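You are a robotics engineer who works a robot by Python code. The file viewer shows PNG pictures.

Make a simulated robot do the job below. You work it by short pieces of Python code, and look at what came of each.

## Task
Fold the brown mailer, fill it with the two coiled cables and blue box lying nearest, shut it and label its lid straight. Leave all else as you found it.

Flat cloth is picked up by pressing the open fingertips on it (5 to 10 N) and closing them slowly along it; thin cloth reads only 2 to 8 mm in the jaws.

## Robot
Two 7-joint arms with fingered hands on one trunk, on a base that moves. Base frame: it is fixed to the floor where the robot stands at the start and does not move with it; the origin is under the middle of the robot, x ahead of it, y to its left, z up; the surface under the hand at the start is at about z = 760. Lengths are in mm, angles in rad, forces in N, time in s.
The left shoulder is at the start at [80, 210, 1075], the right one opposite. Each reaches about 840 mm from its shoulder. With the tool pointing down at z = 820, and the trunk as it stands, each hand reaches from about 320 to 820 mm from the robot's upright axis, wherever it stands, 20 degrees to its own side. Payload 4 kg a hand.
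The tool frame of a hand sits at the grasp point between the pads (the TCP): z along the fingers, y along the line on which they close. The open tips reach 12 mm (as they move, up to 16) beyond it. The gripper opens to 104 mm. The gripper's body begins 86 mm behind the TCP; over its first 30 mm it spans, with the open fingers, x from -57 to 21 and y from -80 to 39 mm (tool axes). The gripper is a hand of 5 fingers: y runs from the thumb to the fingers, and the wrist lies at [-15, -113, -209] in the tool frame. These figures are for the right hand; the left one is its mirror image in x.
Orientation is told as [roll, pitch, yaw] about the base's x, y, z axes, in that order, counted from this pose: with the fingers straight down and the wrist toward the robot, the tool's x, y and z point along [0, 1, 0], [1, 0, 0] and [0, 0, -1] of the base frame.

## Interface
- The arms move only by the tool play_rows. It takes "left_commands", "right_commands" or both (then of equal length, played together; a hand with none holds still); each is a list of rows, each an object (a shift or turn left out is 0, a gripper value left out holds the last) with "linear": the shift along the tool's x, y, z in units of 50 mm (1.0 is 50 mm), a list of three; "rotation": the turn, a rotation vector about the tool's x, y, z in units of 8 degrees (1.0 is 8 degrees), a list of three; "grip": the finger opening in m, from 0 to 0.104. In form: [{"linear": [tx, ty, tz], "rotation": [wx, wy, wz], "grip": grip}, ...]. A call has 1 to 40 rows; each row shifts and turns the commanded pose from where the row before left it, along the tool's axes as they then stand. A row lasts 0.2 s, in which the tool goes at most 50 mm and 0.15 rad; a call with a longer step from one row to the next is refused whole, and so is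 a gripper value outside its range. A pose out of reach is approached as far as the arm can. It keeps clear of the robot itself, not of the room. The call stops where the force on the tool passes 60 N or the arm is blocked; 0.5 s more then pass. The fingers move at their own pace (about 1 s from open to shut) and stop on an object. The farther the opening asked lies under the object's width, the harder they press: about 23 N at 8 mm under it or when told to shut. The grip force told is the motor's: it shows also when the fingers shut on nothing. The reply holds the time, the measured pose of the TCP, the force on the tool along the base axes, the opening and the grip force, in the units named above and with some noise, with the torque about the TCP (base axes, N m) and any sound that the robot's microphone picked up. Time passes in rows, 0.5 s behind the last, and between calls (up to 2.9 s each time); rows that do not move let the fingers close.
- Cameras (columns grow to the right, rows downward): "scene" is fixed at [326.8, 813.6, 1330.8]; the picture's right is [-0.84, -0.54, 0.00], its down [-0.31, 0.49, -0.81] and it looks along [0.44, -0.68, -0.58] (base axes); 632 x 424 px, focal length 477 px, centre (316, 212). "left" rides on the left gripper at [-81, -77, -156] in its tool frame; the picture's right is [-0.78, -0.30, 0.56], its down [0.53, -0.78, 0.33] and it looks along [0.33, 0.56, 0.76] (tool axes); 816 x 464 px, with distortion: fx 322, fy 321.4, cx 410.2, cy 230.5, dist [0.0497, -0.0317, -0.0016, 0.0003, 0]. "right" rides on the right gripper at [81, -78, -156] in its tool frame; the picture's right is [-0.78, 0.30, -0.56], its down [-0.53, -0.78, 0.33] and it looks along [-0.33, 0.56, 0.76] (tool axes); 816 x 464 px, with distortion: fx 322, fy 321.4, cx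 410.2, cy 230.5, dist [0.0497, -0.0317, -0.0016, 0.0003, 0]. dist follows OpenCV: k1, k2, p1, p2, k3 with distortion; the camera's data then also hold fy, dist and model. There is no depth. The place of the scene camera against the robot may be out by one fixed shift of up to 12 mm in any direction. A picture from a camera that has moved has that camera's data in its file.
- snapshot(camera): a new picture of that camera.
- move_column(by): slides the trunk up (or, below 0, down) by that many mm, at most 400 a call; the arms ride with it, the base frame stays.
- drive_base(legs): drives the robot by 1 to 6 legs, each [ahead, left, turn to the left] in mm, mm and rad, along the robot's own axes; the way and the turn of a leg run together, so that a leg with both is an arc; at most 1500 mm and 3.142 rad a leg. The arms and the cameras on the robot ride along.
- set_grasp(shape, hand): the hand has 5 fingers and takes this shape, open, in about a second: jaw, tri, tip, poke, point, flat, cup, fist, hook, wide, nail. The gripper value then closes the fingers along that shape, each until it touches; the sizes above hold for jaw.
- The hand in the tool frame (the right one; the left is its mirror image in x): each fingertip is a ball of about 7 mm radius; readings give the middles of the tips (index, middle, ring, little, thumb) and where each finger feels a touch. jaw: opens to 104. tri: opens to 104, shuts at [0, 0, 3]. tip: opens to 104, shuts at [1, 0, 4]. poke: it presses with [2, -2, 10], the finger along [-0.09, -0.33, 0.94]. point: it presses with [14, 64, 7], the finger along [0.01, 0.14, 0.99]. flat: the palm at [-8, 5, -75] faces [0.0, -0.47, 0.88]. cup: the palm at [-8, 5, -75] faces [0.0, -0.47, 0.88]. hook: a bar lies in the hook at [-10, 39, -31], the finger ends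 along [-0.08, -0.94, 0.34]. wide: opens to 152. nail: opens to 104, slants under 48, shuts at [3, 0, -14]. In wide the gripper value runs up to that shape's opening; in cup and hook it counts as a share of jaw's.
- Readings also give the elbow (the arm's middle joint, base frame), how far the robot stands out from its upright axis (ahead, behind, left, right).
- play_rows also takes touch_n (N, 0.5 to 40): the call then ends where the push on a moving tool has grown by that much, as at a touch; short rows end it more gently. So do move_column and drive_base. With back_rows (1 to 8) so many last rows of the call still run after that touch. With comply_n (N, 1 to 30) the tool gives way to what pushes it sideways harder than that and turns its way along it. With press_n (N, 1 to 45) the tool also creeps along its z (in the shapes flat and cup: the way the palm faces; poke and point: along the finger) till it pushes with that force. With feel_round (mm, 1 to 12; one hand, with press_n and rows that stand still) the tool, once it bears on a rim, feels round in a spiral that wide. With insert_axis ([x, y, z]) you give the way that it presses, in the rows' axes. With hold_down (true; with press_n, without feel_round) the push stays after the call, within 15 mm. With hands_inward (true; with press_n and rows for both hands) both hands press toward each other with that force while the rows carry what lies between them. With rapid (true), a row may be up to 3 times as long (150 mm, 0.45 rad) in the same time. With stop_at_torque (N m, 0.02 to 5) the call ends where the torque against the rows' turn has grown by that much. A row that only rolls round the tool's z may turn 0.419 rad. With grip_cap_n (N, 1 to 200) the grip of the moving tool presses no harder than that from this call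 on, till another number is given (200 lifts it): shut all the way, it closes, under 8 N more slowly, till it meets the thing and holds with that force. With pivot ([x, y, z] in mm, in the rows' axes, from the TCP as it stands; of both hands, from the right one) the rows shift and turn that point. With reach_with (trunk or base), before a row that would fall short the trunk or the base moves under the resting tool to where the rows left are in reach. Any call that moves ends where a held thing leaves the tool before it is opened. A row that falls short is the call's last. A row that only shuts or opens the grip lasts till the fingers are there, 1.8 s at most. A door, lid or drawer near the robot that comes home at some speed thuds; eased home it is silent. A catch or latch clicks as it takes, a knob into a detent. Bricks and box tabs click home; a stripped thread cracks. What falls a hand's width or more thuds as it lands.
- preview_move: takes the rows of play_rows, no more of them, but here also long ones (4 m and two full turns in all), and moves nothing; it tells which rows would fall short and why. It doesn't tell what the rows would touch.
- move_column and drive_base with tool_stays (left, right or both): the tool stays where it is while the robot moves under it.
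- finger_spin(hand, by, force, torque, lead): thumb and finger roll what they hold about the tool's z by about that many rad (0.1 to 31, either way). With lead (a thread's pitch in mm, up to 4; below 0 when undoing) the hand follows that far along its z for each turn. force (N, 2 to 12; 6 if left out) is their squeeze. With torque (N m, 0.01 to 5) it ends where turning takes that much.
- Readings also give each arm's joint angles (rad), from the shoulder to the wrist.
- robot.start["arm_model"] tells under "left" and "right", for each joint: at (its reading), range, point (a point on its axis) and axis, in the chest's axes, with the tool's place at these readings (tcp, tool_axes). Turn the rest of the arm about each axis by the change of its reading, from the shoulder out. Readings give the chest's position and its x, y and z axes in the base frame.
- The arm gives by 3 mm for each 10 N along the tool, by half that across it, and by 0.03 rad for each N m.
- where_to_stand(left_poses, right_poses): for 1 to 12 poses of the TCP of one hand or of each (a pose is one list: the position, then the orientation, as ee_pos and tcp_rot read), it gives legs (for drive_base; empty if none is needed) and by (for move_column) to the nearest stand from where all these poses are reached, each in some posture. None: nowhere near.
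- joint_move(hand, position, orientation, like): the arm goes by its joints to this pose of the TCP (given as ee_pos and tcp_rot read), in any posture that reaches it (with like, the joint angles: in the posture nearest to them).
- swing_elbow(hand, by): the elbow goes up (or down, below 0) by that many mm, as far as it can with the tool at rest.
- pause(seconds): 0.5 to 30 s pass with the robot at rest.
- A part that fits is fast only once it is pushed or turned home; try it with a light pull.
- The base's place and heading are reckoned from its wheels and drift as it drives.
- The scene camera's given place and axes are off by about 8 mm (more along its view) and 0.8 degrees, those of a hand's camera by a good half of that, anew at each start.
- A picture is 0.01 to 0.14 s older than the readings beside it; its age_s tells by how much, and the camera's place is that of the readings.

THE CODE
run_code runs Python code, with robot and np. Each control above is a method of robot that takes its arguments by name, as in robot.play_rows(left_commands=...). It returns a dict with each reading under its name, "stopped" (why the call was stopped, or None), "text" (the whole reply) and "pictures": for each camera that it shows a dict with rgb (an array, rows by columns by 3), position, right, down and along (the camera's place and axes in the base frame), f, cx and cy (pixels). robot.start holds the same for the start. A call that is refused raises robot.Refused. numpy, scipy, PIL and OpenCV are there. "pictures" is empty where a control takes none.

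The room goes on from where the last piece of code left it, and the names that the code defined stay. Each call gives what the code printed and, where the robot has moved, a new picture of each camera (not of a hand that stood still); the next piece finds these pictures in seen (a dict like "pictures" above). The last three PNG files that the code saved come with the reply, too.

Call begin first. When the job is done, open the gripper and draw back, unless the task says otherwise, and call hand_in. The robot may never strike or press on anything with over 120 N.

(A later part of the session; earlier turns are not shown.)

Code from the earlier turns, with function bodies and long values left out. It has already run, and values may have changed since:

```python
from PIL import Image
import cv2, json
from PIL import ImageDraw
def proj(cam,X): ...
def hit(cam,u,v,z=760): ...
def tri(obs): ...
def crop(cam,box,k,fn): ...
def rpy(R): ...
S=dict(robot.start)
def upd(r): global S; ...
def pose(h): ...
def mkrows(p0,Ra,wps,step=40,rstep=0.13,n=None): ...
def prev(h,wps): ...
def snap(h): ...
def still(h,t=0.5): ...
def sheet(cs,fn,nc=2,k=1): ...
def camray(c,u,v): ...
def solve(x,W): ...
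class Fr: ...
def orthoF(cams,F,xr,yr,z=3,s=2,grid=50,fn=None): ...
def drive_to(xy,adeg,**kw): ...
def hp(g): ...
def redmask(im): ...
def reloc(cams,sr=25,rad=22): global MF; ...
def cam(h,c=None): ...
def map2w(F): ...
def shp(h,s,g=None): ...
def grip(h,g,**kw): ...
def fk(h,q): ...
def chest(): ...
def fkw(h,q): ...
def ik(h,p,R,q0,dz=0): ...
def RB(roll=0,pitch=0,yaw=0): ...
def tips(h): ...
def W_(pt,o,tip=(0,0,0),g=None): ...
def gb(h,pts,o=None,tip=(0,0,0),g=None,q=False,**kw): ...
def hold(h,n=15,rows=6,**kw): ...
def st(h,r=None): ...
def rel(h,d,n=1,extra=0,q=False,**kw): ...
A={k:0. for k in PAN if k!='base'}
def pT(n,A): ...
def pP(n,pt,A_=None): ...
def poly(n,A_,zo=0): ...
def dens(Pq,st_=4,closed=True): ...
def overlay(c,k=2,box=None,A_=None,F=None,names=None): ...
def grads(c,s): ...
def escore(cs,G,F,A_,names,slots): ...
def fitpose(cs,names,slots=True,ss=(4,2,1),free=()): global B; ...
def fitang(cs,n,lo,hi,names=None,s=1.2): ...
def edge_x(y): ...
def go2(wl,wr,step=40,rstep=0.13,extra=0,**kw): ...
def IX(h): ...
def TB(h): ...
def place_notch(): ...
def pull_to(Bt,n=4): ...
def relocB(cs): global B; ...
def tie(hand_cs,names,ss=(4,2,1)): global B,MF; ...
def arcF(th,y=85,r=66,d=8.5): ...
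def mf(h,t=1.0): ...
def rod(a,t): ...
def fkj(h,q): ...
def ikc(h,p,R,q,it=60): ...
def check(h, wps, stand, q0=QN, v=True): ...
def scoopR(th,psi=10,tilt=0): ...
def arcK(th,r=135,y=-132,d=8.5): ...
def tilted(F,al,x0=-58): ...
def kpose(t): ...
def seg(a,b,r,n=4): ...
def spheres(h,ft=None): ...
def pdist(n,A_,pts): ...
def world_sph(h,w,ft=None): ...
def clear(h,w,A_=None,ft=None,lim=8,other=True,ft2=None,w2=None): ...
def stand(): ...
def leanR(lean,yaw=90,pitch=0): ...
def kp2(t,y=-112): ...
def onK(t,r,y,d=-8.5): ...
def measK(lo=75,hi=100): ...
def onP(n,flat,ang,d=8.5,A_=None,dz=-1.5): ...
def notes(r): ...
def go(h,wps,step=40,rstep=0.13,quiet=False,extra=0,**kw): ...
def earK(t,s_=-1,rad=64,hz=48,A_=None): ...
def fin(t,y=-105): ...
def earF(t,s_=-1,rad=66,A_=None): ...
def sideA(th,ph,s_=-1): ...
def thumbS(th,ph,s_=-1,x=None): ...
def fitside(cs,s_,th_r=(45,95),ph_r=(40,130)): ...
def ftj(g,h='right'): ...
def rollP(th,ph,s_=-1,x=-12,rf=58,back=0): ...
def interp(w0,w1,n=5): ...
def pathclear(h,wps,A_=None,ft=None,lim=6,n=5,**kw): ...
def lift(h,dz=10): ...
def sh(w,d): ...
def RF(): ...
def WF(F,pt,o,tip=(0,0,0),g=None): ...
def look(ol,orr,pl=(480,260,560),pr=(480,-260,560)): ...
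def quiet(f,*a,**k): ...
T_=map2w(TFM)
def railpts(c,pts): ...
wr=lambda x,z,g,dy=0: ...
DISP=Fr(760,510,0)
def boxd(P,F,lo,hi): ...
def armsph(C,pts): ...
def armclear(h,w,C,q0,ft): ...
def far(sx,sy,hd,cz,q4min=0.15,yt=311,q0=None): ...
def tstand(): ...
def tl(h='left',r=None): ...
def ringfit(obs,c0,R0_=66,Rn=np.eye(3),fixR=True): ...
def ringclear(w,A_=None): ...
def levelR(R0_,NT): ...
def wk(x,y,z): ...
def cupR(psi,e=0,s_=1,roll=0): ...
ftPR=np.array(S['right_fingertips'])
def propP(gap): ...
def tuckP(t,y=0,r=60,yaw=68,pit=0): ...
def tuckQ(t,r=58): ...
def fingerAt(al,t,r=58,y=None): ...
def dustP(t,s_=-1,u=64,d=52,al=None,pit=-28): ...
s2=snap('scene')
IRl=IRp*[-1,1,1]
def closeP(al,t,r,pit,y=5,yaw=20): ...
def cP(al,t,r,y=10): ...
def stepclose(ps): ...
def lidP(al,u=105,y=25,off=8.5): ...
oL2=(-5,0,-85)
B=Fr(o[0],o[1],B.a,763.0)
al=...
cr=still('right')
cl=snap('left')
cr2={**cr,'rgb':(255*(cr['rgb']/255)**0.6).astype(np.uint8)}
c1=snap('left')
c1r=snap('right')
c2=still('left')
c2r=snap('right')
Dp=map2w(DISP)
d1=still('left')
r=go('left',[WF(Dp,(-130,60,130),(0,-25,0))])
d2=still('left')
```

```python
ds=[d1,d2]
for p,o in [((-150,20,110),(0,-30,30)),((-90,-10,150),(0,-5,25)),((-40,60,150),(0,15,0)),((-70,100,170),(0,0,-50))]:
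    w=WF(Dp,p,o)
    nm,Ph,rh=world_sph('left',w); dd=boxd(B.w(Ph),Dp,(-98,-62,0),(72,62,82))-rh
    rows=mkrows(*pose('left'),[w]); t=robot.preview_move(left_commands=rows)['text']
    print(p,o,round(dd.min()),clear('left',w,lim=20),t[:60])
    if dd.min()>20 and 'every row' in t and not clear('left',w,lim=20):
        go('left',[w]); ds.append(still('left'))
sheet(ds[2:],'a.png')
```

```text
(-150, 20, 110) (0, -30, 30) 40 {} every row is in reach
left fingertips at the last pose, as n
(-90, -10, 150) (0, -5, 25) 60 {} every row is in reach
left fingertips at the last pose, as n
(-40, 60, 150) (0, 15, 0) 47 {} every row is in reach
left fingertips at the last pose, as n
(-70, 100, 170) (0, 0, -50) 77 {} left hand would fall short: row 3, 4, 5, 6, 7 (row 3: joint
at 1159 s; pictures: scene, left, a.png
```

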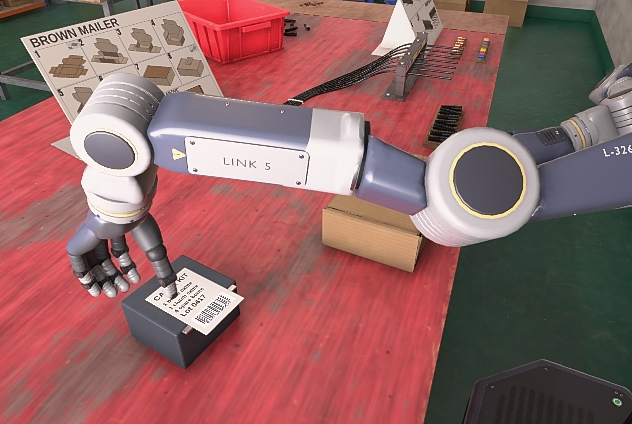

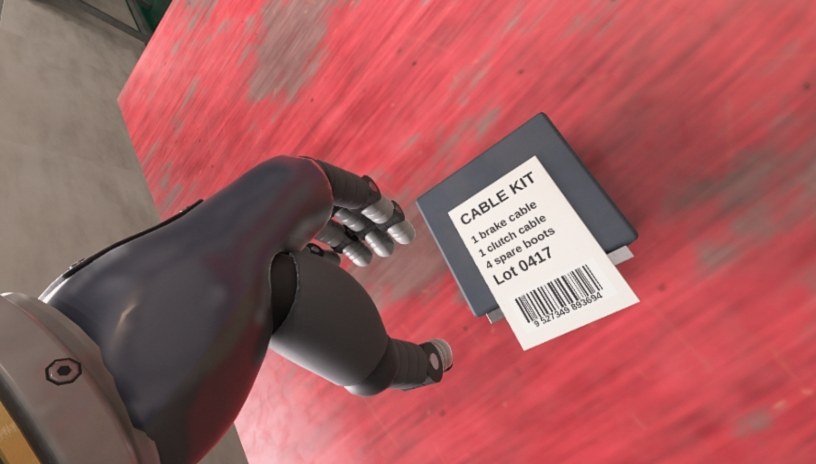

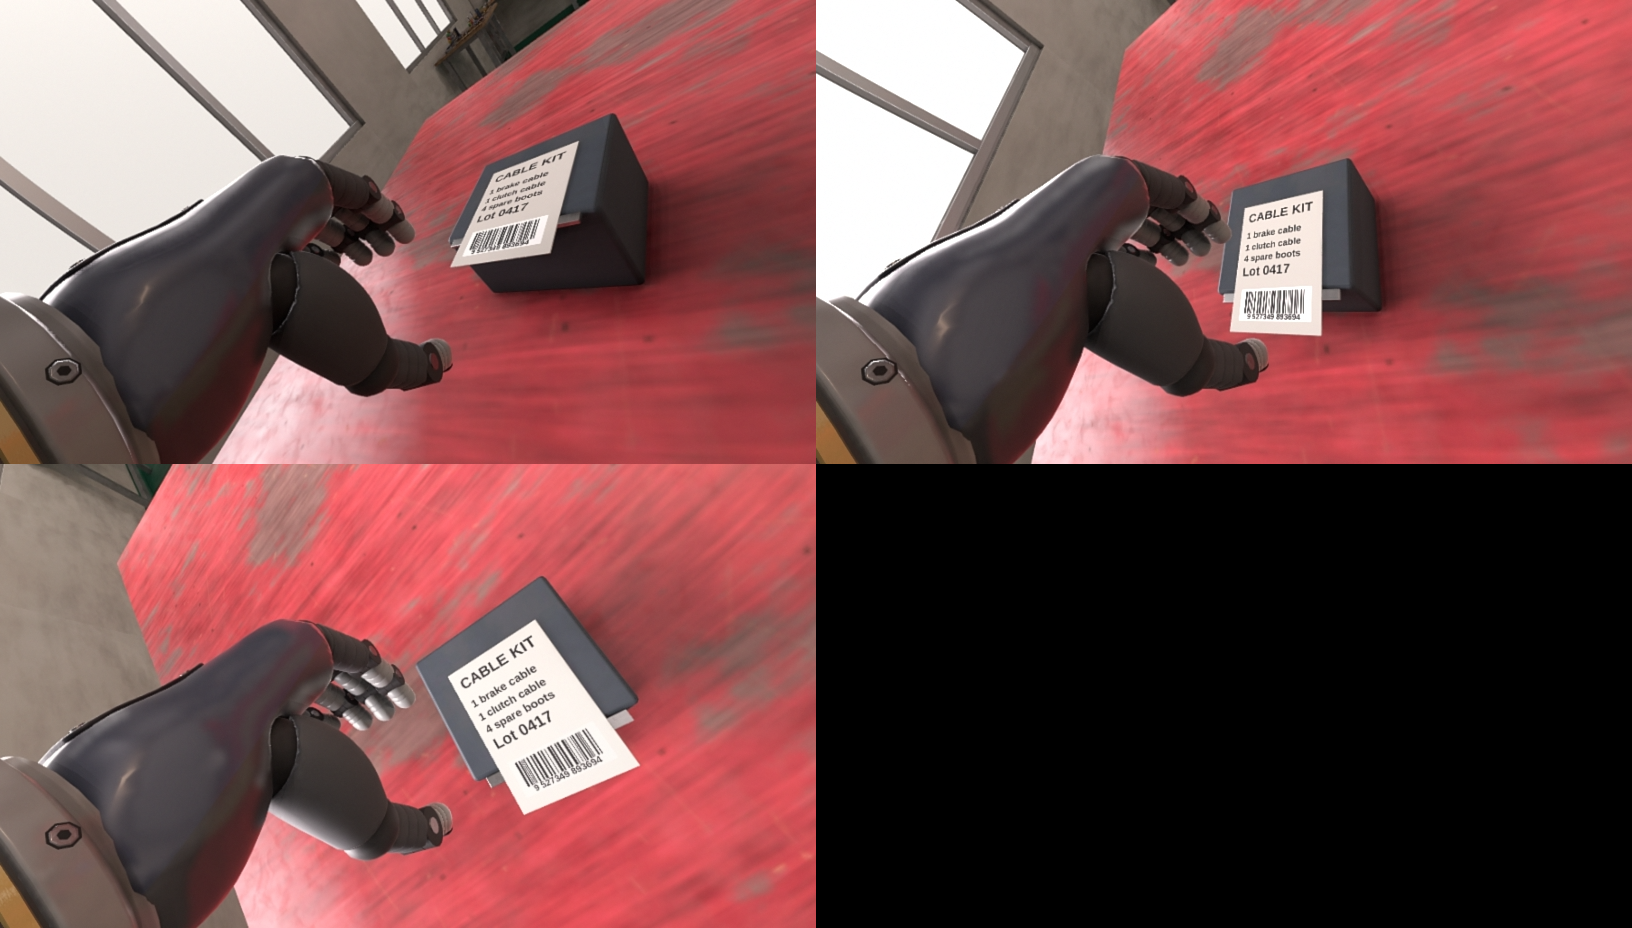

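```python
from scipy.optimize import least_squares
# order: far-left, far-right, near-right, near-left
L0=[[(450,175),(520,125),(594,223),(499,274)],[(458,208),(530,162),(588,236),(481,292)],[(487,168),(579,140),(549,255),(450,267)],[(427,201),(507,190),(505,335),(414,332)],[(448,212),(535,156),(640,302),(524,350)]]
def refine(c,q,w=3):
    g=c['rgb'].astype(np.float32)[...,1]; q=np.array(q,float); lines=[]
    for i in range(4):
        a,b=q[i],q[(i+1)%4]; d=(b-a)/np.linalg.norm(b-a); n=np.array([-d[1],d[0]])
        if n@(q.mean(0)-a)<0: n=-n
        pts=[]
        for s in np.linspace(.08,.92,30):
            p=a+(b-a)*s; t=np.arange(-w,w+.01,.25); P=(p+t[:,None]*n).astype(np.float32)
            v=cv2.remap(g,P[:,0][None],P[:,1][None],cv2.INTER_CUBIC)[0]; dv=np.gradient(v); k=dv.argmax()
            if dv[k]>6:
                lo,hi=max(0,k-4),min(len(t),k+5); ww=np.maximum(dv[lo:hi],0)**2; pts.append(p+n*(t[lo:hi]@ww/ww.sum()))
        vx,vy,x0,y0=cv2.fitLine(np.array(pts,np.float32),cv2.DIST_HUBER,0,.01,.01).ravel(); lines.append((np.array([x0,y0]),np.array([vx,vy])))
    out=[]
    for i in range(4):
        (p,u),(p2,v)=lines[i-1],lines[i]; s=np.linalg.solve(np.c_[u,-v],p2-p); out.append(p+u*s[0])
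    return np.array(out)
Lq=[refine(c,q) for c,q in zip(ds,L0)]
LC=[]
for k in range(4):
    X,e=tri([(c,*q[k]) for c,q in zip(ds,Lq)]); LC.append(X); print(Dp.l(X).round(1),np.round(e,1))
LC=np.array(LC); print([round(np.linalg.norm(LC[i]-LC[(i+1)%4]),1) for i in range(4)])
for c,q in zip(ds,Lq): print([Dp.l(hit(c,*p,z=LC[:,2].mean())).round(1)[:2] for p in q])
sheet([Image.fromarray(ds[2]['rgb']).crop((420,90,680,320)).resize((780,690),Image.BICUBIC),Image.fromarray(ds[3]['rgb']).crop((370,130,630,360)).resize((780,690),Image.BICUBIC)],'a.png')
```

```text
[14.7 35.9 75.1] [1.1 0.6 1.2 0.8 1.3]
[ 12.9 -41.3  74.5] [0.9 0.4 0.7 0.9 1. ]
[-103.6  -38.8   74.9] [0.7 0.2 0.8 0.8 0.9]
[-101.7   39.1   74.5] [0.9 0.1 1.  0.8 1. ]
[np.float64(77.3), np.float64(116.5), np.float64(77.9), np.float64(116.4)]
[array([14. , 35.1]), array([ 12.4, -42.1]), array([-103.4,  -39.6]), array([-101.8,   38.1])]
[array([14.1, 35.9]), array([ 12.5, -41.7]), array([-103.6,  -39. ]), array([-102.1,   39.1])]
[array([16.8, 36. ]), array([ 12.1, -42.3]), array([-103.4,  -39.6]), array([-102. ,   37.4])]
[array([15.8, 36.9]), array([ 13. , -40.5]), array([-103.4,  -37.9]), array([-101.7,   39.8])]
[array([14.5, 37.3]), array([ 12.9, -40.3]), array([-103.8,  -37.9]), array([-102.,   40.])]
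at 1159 s; pictures: a.png
```

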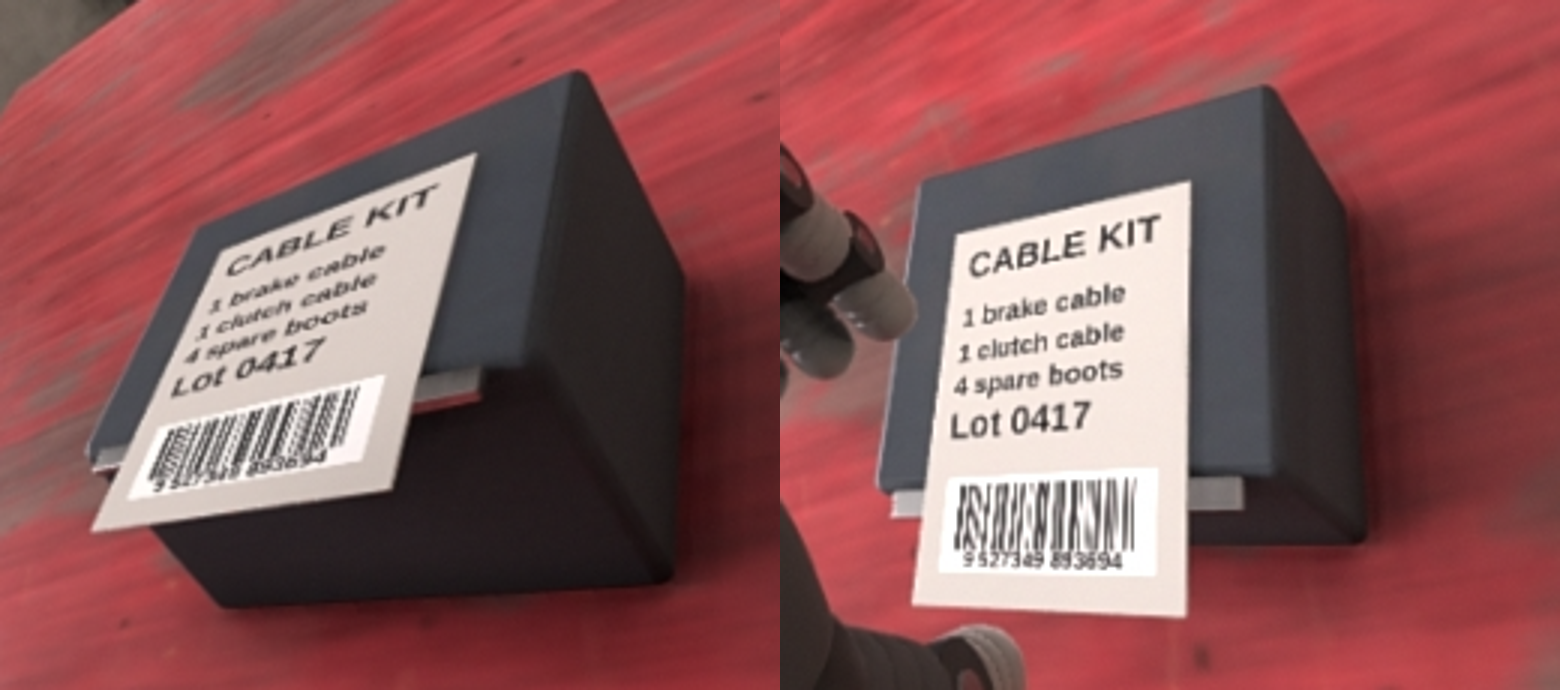

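```python
ne=(LC[2]+LC[3])/2; fe=(LC[0]+LC[1])/2; aL=np.degrees(np.arctan2(*(fe-ne)[[1,0]]))
LF=Fr(ne[0],ne[1],aL,LC[:,2].mean()); print(LF)
for nm_,obs in {'plate R near':[(ds[2],420+482/3,90+398/3),(ds[3],370+(1243-780)/3,130+509/3),(ds[4],634,257)],'plate R far':[(ds[2],420+482/3,90+368/3),(ds[3],370+(1242-780)/3,130+477/3),(ds[4],628,245)],'body R front bottom':[(ds[2],420+672/3,90+582/3),(ds[3],370+(1365-780)/3,130+543/3)]}.items():
    X,e=tri(obs); print(nm_,LF.l(X).round(1),np.round(e,1))
r=go('left',[WF(LF,(-70,0,70),(0,-25,0))]); 
for g in (30,16,0):
    shp('left','tri',g) if g==30 else grip('left',g)
    r=upd(robot.pause(seconds=1)); print(g,r['left_fingertips'],r['left_grip_width'],r['left_grip_force'],r.get('left_touch'))
t0=snap('left'); grip('left',30); t1=still('left')
sheet([t0,t1],'a.png')
print([ (j['range']) for j in robot.start['arm_model']['left']['joints']] if 'joints' in robot.start['arm_model']['left'] else robot.start['arm_model']['left'])
```

```text
Fr(657.0,509.7,-0.98,837.8)
plate R near [ 24.7 -51.   -3.4] [1.2 0.8 1. ]
plate R far [ 32.1 -51.4  -1.7] [0.5 0.6 0.3]
body R front bottom [ 33.7 -60.9 -74.9] [0.8 0.8]
left tri 30 [[-7.4, 19.6, 4.5], [8.7, 21.1, 3.1], [24.8, -7.3, -54.9], [37.5, -8.7, -62.0], [0.2, -20.0, 2.5]] 29.4
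30 [[-8.0, 22.3, 4.1], [9.0, 21.6, 3.7], [24.8, -7.3, -54.9], [37.5, -8.7, -62.0], [0.0, -23.8, 2.9]] 30.3 0.1 None
16 [[-9.0, 14.9, 3.6], [8.6, 15.3, 3.7], [24.7, -7.2, -55.1], [35.9, -7.7, -62.1], [0.0, -16.0, 2.8]] 15.4 0.2 None
0 [[-7.3, -0.9, 2.6], [10.5, -8.6, -1.4], [24.5, -6.1, -64.7], [36.5, -6.2, -69.6], [1.4, 7.7, -3.0]] 0.1 23.5 None
{'at': [0.96709, 0.98559, -0.52447, 1.96105, 0.83182, -2.01359, 0.17802], 'range': [[-1.8675, 1.8675], [-1.15192, 2.16421], [-2.56563, 2.56563], [0.03491, 2.56563], [-2.86234, 2.86234], [-2.00713, 2.00713], [-3.00197, 3.00197]], 'point': [[77.2, 208.4, 70.6], [77.4, 208.5, 0.6], [120.1, 270.4, -48.9], [206.1, 412.5, -179.0], [235.4, 383.5, -90.0], [327.2, 350.6, 89.2], [369.5, 350.7, 33.4]], 'axis': [[-0.0024, -0.0014, 1.0], [0.8233, -0.5677, 0.0012], [-0.4745, -0.6871, 0.5502], [0.5566, -0.7185, -0.4171], [-0.4501, 0.1611, -0.8783], [-0.1411, -0.9841, -0.1082], [-0.6039, -0.001, 0.7971]], 'slides': [False, False, False, False, False, False, False], 'tcp': [441.2, 335.9, -119.8], 'tool_axes': [[0.0, 1.0, 0.0013], [1.0, 0.0, 0.0026], [0.0026, 0.0013, -1.0]]}
at 1172 s; pictures: scene, left, a.png
```

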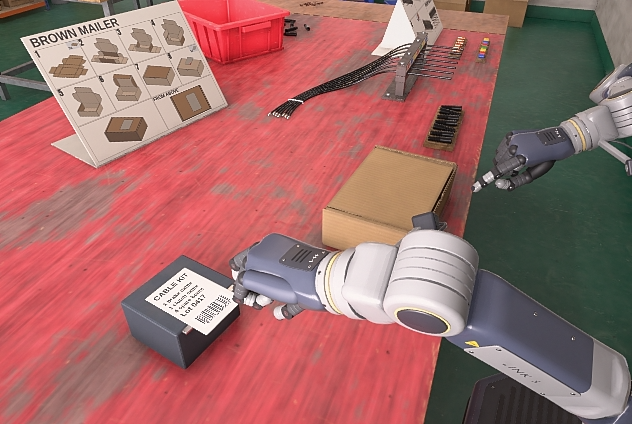

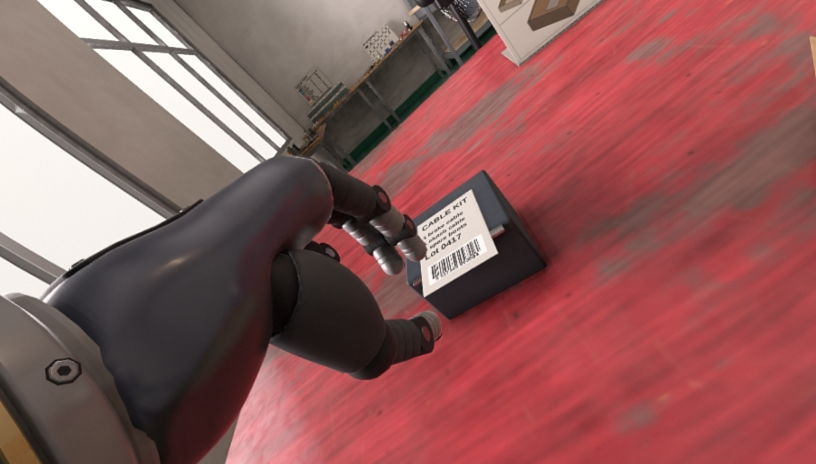

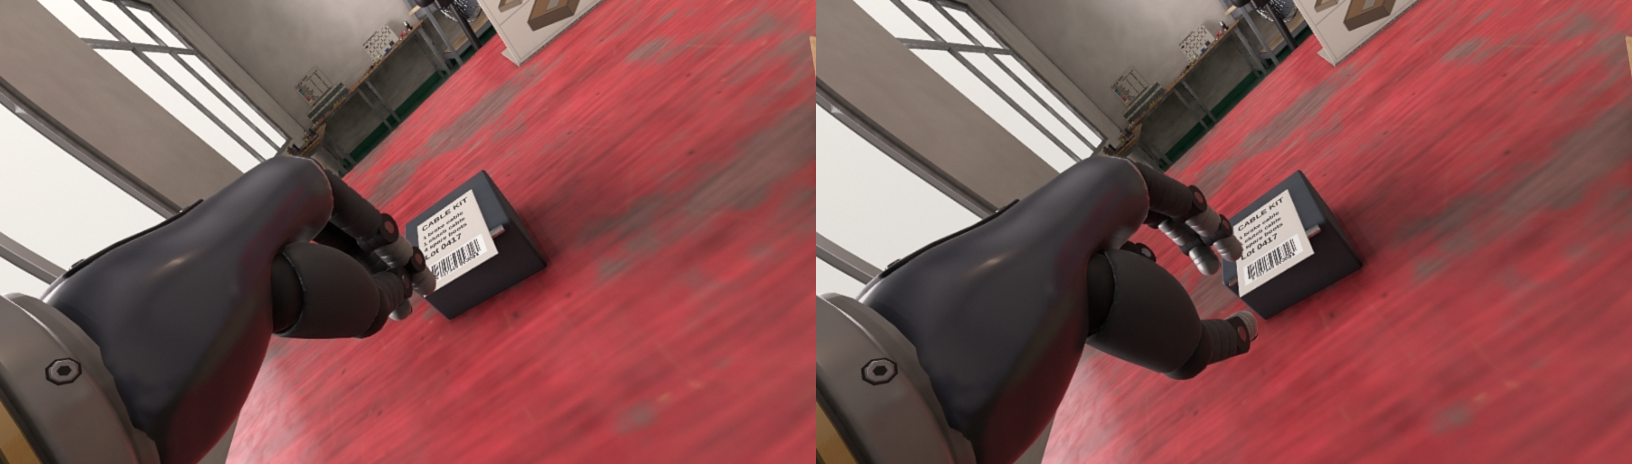

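```python
ims=[]
for s_ in ('tip','jaw','tri'):
    upd(robot.set_grasp(shape=s_,hand='left')); grip('left',24); print(s_,24,S['left_fingertips'])
    r=grip('left',0,grip_cap_n=6); r=upd(robot.pause(seconds=1)); print(s_,r['left_fingertips'],r['left_grip_width'],r['left_grip_force'],r.get('left_touch'))
    ims.append(Image.fromarray(snap('left')['rgb']).crop((250,140,510,400)).resize((520,520),Image.BICUBIC))
    r=grip('left',0,grip_cap_n=200); r=upd(robot.pause(seconds=1)); print(s_,r['left_fingertips'],r['left_grip_width'],r['left_grip_force'],r.get('left_touch'))
    ims.append(Image.fromarray(snap('left')['rgb']).crop((250,140,510,400)).resize((520,520),Image.BICUBIC))
grip('left',30)
sheet([ims[i] for i in (0,2,4,1,3,5)],'a.png',nc=3)
```

```text
tip 24 [[0.4, 19.0, 4.0], [8.8, -4.1, -46.7], [25.2, -7.1, -54.9], [35.8, -7.5, -61.9], [-0.2, -19.9, 3.2]]
tip [[-2.4, 1.9, 3.2], [9.8, -4.1, -53.0], [24.4, -5.9, -61.3], [36.1, -7.3, -66.6], [0.2, -8.0, 3.7]] 0.0 5.8 None
tip [[-4.4, -10.9, -2.6], [9.1, -2.3, -53.7], [24.7, -5.5, -59.9], [35.5, -7.4, -66.0], [5.6, 6.6, -0.7]] 0.0 23.0 None
jaw 24 [[-5.6, 19.0, 4.1], [11.1, 19.4, 4.4], [27.5, 20.8, 0.8], [42.9, 21.2, -11.9], [-0.2, -20.9, 2.6]]
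jaw [[-7.3, 3.7, 4.1], [11.0, 3.3, 4.2], [27.5, 3.0, 1.7], [42.2, 5.6, -12.2], [-0.2, -5.2, 1.4]] 0.1 6.7 None
jaw [[-5.0, 4.0, 4.0], [12.5, 3.2, 3.0], [27.5, 3.0, 1.7], [42.2, 5.6, -12.2], [2.2, -0.3, -0.1]] 0.1 23.5 None
tri 24 [[-8.6, 17.9, 4.0], [8.6, 17.6, 4.0], [24.4, -6.5, -56.2], [36.6, -8.2, -62.4], [0.0, -16.8, 1.6]]
tri [[-8.8, 2.5, 4.2], [9.5, 3.6, 3.6], [24.8, -5.9, -65.4], [36.7, -6.1, -70.5], [0.5, -4.6, 1.9]] 0.0 5.9 None
tri [[-11.6, -0.2, 3.4], [9.0, 0.9, 2.8], [24.4, -3.7, -65.3], [36.7, -6.1, -70.5], [-0.7, 0.9, 0.8]] 0.0 22.8 None
at 1196 s; pictures: scene, a.png
```

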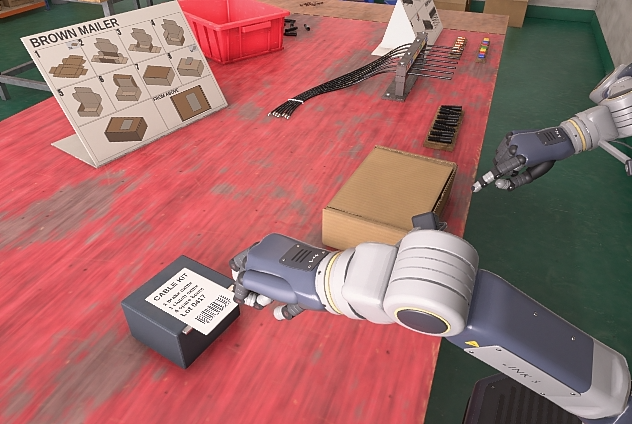

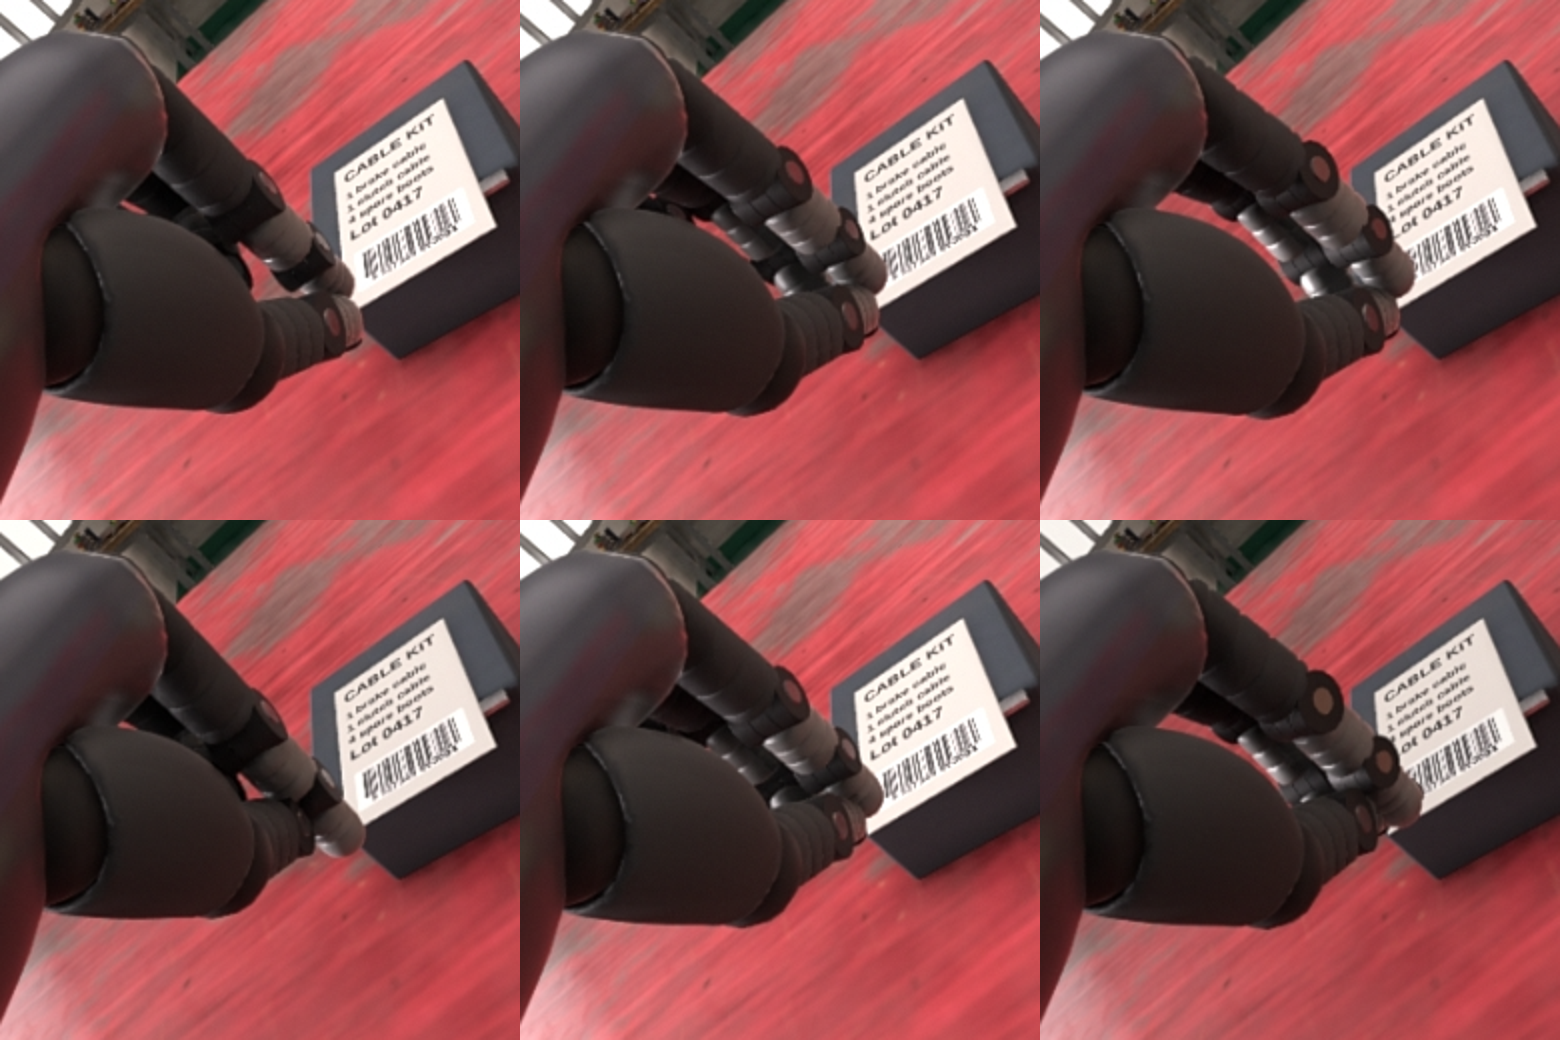

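```python
sd=stand(); C=Fr(*B.w([sd[0],sd[1],0])[:2],B.a+sd[2],sd[3]); q0=np.array(S['left_joint angles']); print(q0.round(2),tstand())
ftT=np.array(S['left_fingertips'])
def armc(h,w,q0,ft,C=None):
    if C is None:
        sd=stand(); C=Fr(*B.w([sd[0],sd[1],0])[:2],B.a+sd[2],sd[3])
    q,e,m,pts=ikc(h,C.l(w[0]),C.R.T@w[1],q0,it=150)
    Pa,ra=armsph(C,pts); nm,Ph,rh=world_sph(h,w,ft); P=np.vstack([Pa,B.w(Ph)]); r=np.r_[ra,rh]; names=np.array(['arm%d'%i for i in range(len(ra))]+nm)
    tl=T_.l(P); dt=np.hypot(np.maximum(0,-tl[:,0]),np.maximum(tl[:,2]+2.5,0))-r
    db=boxd(P,B,(-88,-131,0),(87,131,83))-r
    return q,'err %.0f m %.2f'%(e,m),q.round(2),'table',round(dt.min()),str(names[dt.argmin()]),'box',round(db.min()),str(names[db.argmin()]),'elbow',T_.l(C.w(pts[3])).round()
for pit in (-45,-55,-60,-65,-68):
    w=WF(LF,(10,0,4),(0,pit,0)); o=armc('left',w,q0,ftT); q0=o[0]; print(pit,*o[1:])
prev('left',[WF(LF,(-40,0,15),(0,-60,0)),WF(LF,(10,0,4),(0,-62,0))]);
```

```text
[ 1.33  0.66 -0.76  1.73  0.99 -1.18 -0.42] (array([-361.,  120.]), np.float64(-6.0), 1111.1)
-45 err 0 m 1.06 [ 0.81  0.39 -0.18  1.39  1.23 -0.82 -1.14] table 56 thbT box 185 cam elbow [-184.  385.   64.]
-55 err 0 m 1.17 [ 0.61  0.34  0.11  1.32  1.5  -0.84 -1.48] table 50 arm12 box 180 cam elbow [-182.  357.   60.]
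-60 err 0 m 1.10 [ 0.42  0.35  0.39  1.26  1.58 -0.91 -1.65] table 33 arm15 box 179 cam elbow [-173.  339.   60.]
-65 err 0 m 0.99 [ 0.23  0.39  0.69  1.2   1.62 -1.02 -1.78] table 12 arm15 box 174 arm8 elbow [-156.  319.   65.]
-68 err 0 m 0.92 [ 0.14  0.42  0.86  1.15  1.62 -1.09 -1.86] table 0 arm15 box 160 arm8 elbow [-143.  308.   70.]
every row is in reach
left fingertips at the last pose, as now bent (base frame): [[680.0, 500.0, 860.0], [680.0, 518.0, 860.0], [615.0, 535.0, 861.0], [609.0, 547.0, 864.0], [658.0, 509.0, 820.0]]
at 1196 s; pictures: scene
```

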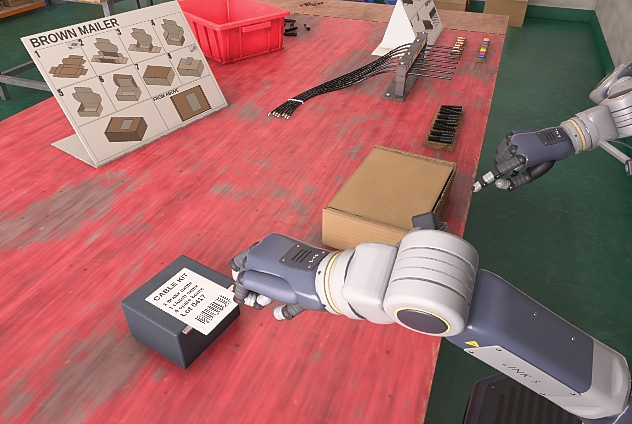

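```python
r=go('left',[WF(LF,(-55,0,45),(0,-50,0))],rstep=0.1); print(T_.l(S['left_elbow']).round(),np.round(S['left_joint angles'],2))
r=go('left',[WF(LF,(-35,0,20),(0,-62,0))],rstep=0.08,step=15); print(T_.l(S['left_elbow']).round(),np.round(S['left_joint angles'],2))
def sl(h='left',F=None,r=None):
    F=LF if F is None else F; p,R=pose(h); t=F.l(np.array(S[h+'_fingertips'])@R.T+p)
    print('tcp',F.l(p).round(1),np.degrees(rpy(F.R.T@R)).round(1),'idx',t[0].round(1),'mid',t[1].round(1),'thb',t[4].round(1),'F',(F.R.T@np.array(S[h+'_force'])).round(1),S[h+'_grip_width'],S[h+'_grip_force'],r.get(h+'_touch') if r else '', r.get('stopped') if r else '')
sl()
c=still('left')
def drawq(c,P,k=2,box=None):
    if box is None: box=(0,0,816,464)
    im=Image.fromarray(c['rgb']).crop(box); im=im.resize((int(im.size[0]*k),int(im.size[1]*k)),Image.BICUBIC); d=ImageDraw.Draw(im)
    for u,v in (proj(c,dens(np.array(P),4)[0])+.5-box[:2])*k: d.rectangle([u-.7,v-.7,u+.7,v+.7],fill=(0,255,255))
    return im
drawq(c,LC,2.5,(250,100,650,420)).save('a.png')
```

```text
[-244.  400.   58.] [ 1.38  0.32 -0.69  1.63  1.43 -0.84 -1.11]
[-244.  382.   56.] [ 1.28  0.26 -0.62  1.43  1.86 -0.78 -1.62]
tcp [-36.5  -1.5  19.6] [  0.1 -61.7   0.2] idx [-23.2 -10.3  37.2] mid [-23.    7.6  36.7] thb [-44.4  -2.   -2.1] F [-0.   0.4  0.2] 30.8 0.0
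at 1200 s; pictures: scene, left, a.png
```

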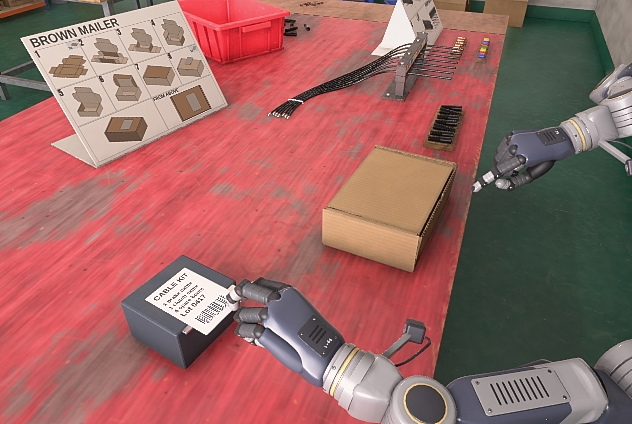

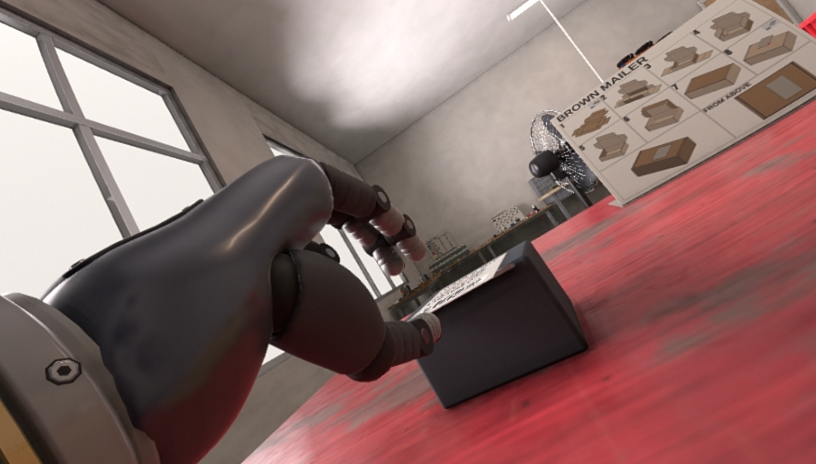

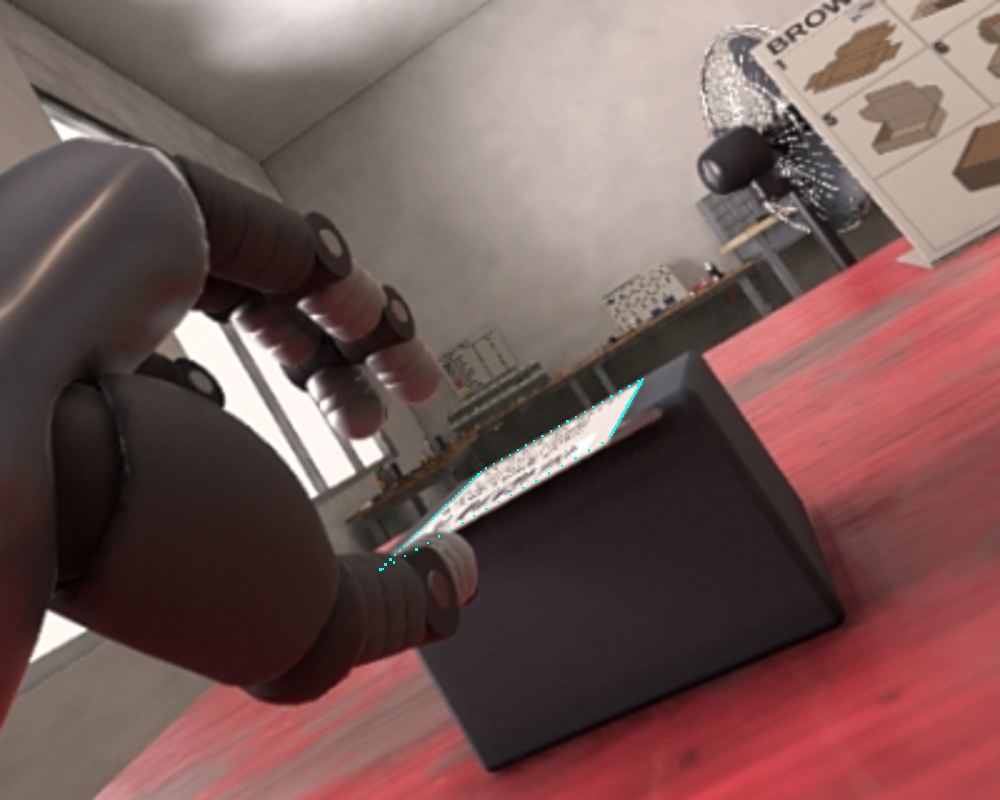

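```python
oP=(0,-62,0)
r=go('left',[WF(LF,(-25,0,7),oP),WF(LF,(13,0,7),oP)],step=8,touch_n=6); sl(r=r); print(T_.l(S['left_elbow']).round())
c1=still('left')
r=go('left',[WF(LF,(13,0,11),oP,g=20)],step=2); r=grip('left',12); sl(r=r)
c2=still('left'); s1=snap('scene')
sheet([drawq(c1,LC,2.5,(300,160,620,420)),drawq(c2,LC,2.5,(300,160,620,420))],'a.png'); crop(s1,(110,240,300,380),5,'b.png')
```

```text
tcp [13.4 -1.6  8. ] [ -0.5 -62.2   0.1] idx [ 26.4 -10.4  25.8] mid [26.8  7.4 25.2] thb [  5.7  -2.1 -13.8] F [-0.4 -0.6 -0.1] 30.8 0.1 None None
[-212.  408.   63.]
tcp [12.6  0.7 10.7] [ -0.2 -62.2   0.1] idx [21.6 -8.3 20.1] mid [22.   9.4 20.2] thb [ 9.3  1.1 -1.8] F [ 0.7 -0.2  0.2] 11.4 0.0 None None
at 1206 s; pictures: scene, left, a.png, b.png
```

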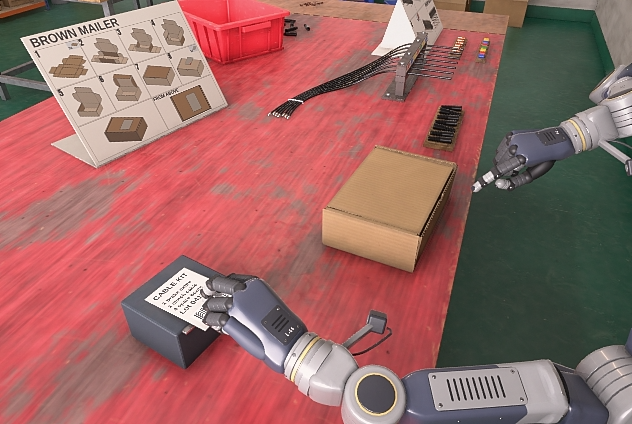

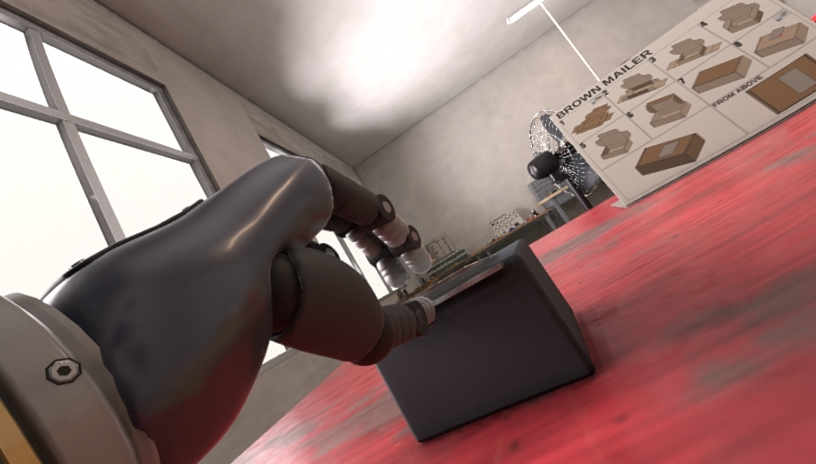

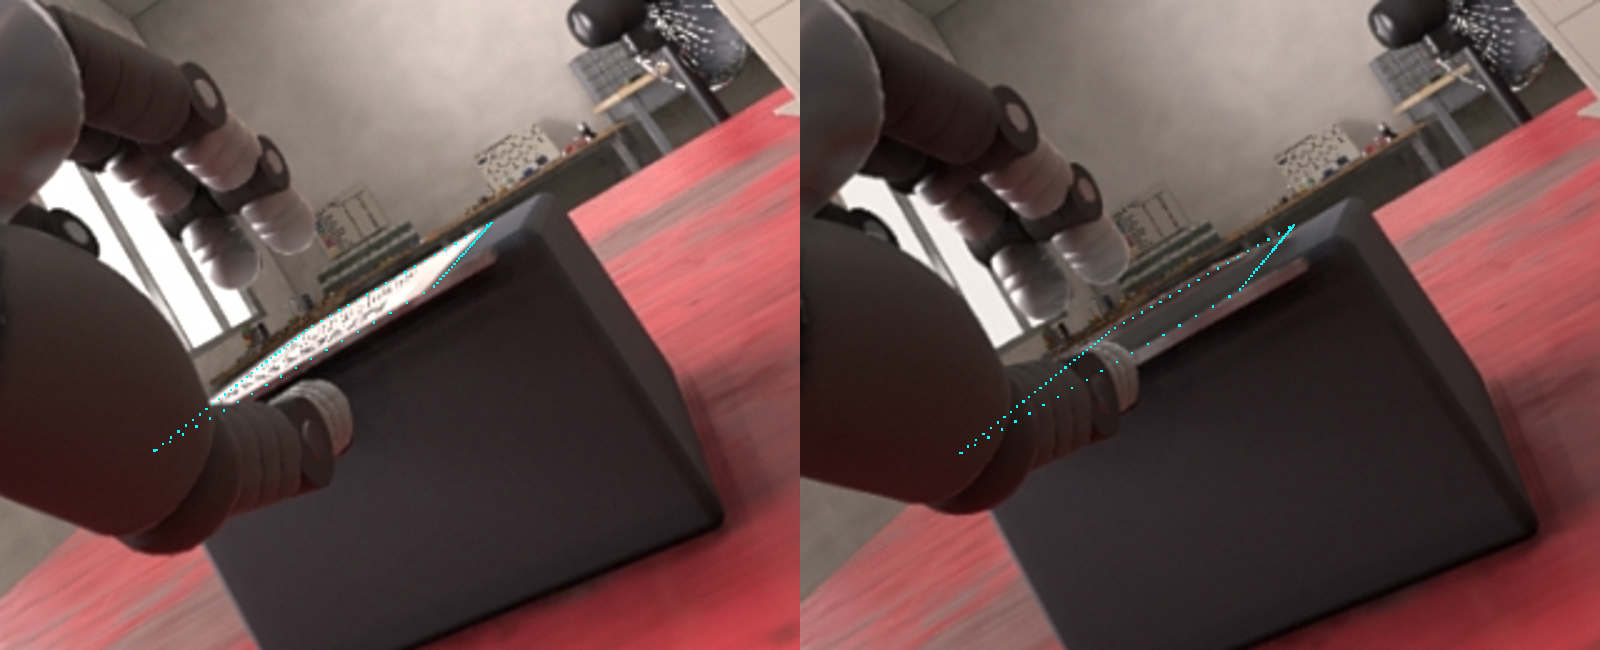

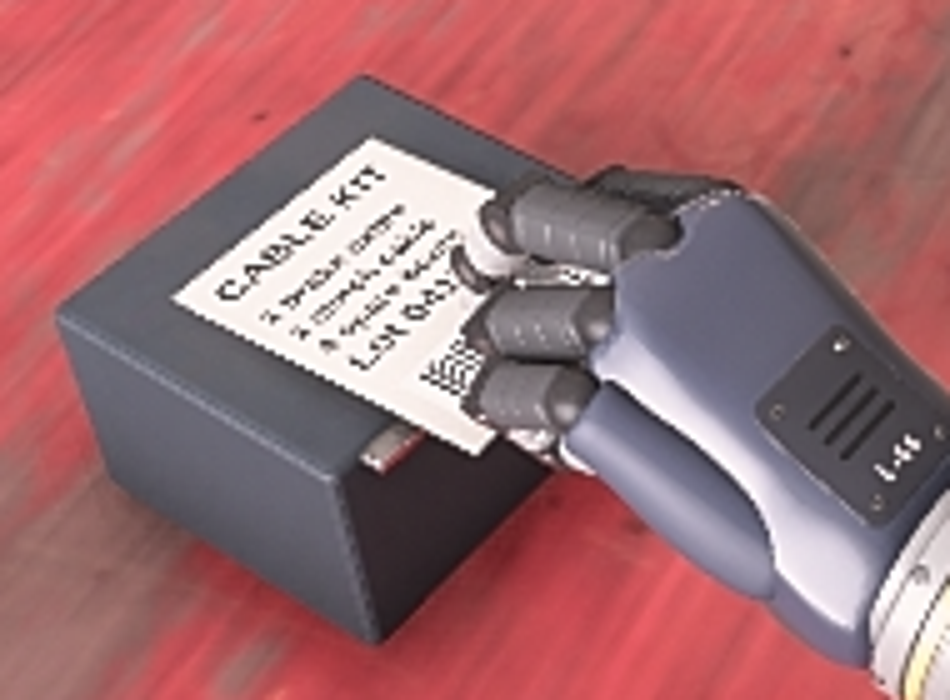

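```python
wr=[W_((-150,-30,170),(0,-20,55)),W_((20,150,150),(-10,-25,70))]
for w in wr: print(armc('right',w,np.array(S['right_joint angles']),ftPR)[1:], clear('right',w,None,ftPR,lim=20))
r=prev('right',wr)
if 'every row' in r['text']:
    r=go('right',wr); st('right',r)
cr=still('right'); u,v=proj(cr,LC.mean(0)); bx=(int(u-90),int(v-80),int(u+90),int(v+80)); print(bx)
drawq(cr,LC,5,bx).save('a.png')
sheet([Image.fromarray(c['rgb']).crop((130,255,260,345)).resize((780,540),Image.BICUBIC) for c in (s2,s1)],'b.png')
```

```text
('err 0 m 0.16', array([ 0.99,  1.08, -1.5 ,  2.41,  0.91, -1.05,  0.4 ]), 'table', 188, 'idxT', 'box', 109, 'idxT', 'elbow', array([-198., -342.,  204.])) {}
('err 0 m 1.04', array([ 0.15,  0.98, -1.11,  1.53,  0.86, -0.84, -0.11]), 'table', 129, 'arm7', 'box', 83, 'thb', 'elbow', array([ -67., -178.,  174.])) {}
every row is in reach
right fingertips at the last pose, as now bent (base frame): [[604.0, 314.0, 938.0], [595.0, 224.0, 964.0], [607.0, 215.0, 970.0], [617.0, 210.0, 975.0], [585.0, 278.0, 948.0]]
R tcp [ 20.7 149.6 149.8] rpy [-10.  -25.2  69.8] F [-0.8  0.2  0.9] g 95.9 0.1 idx [ 28.1 209.3 174.8] thb [  5.9 173.7 184. ]
(296, 105, 476, 265)
at 1210 s; pictures: scene, right, a.png, b.png
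```

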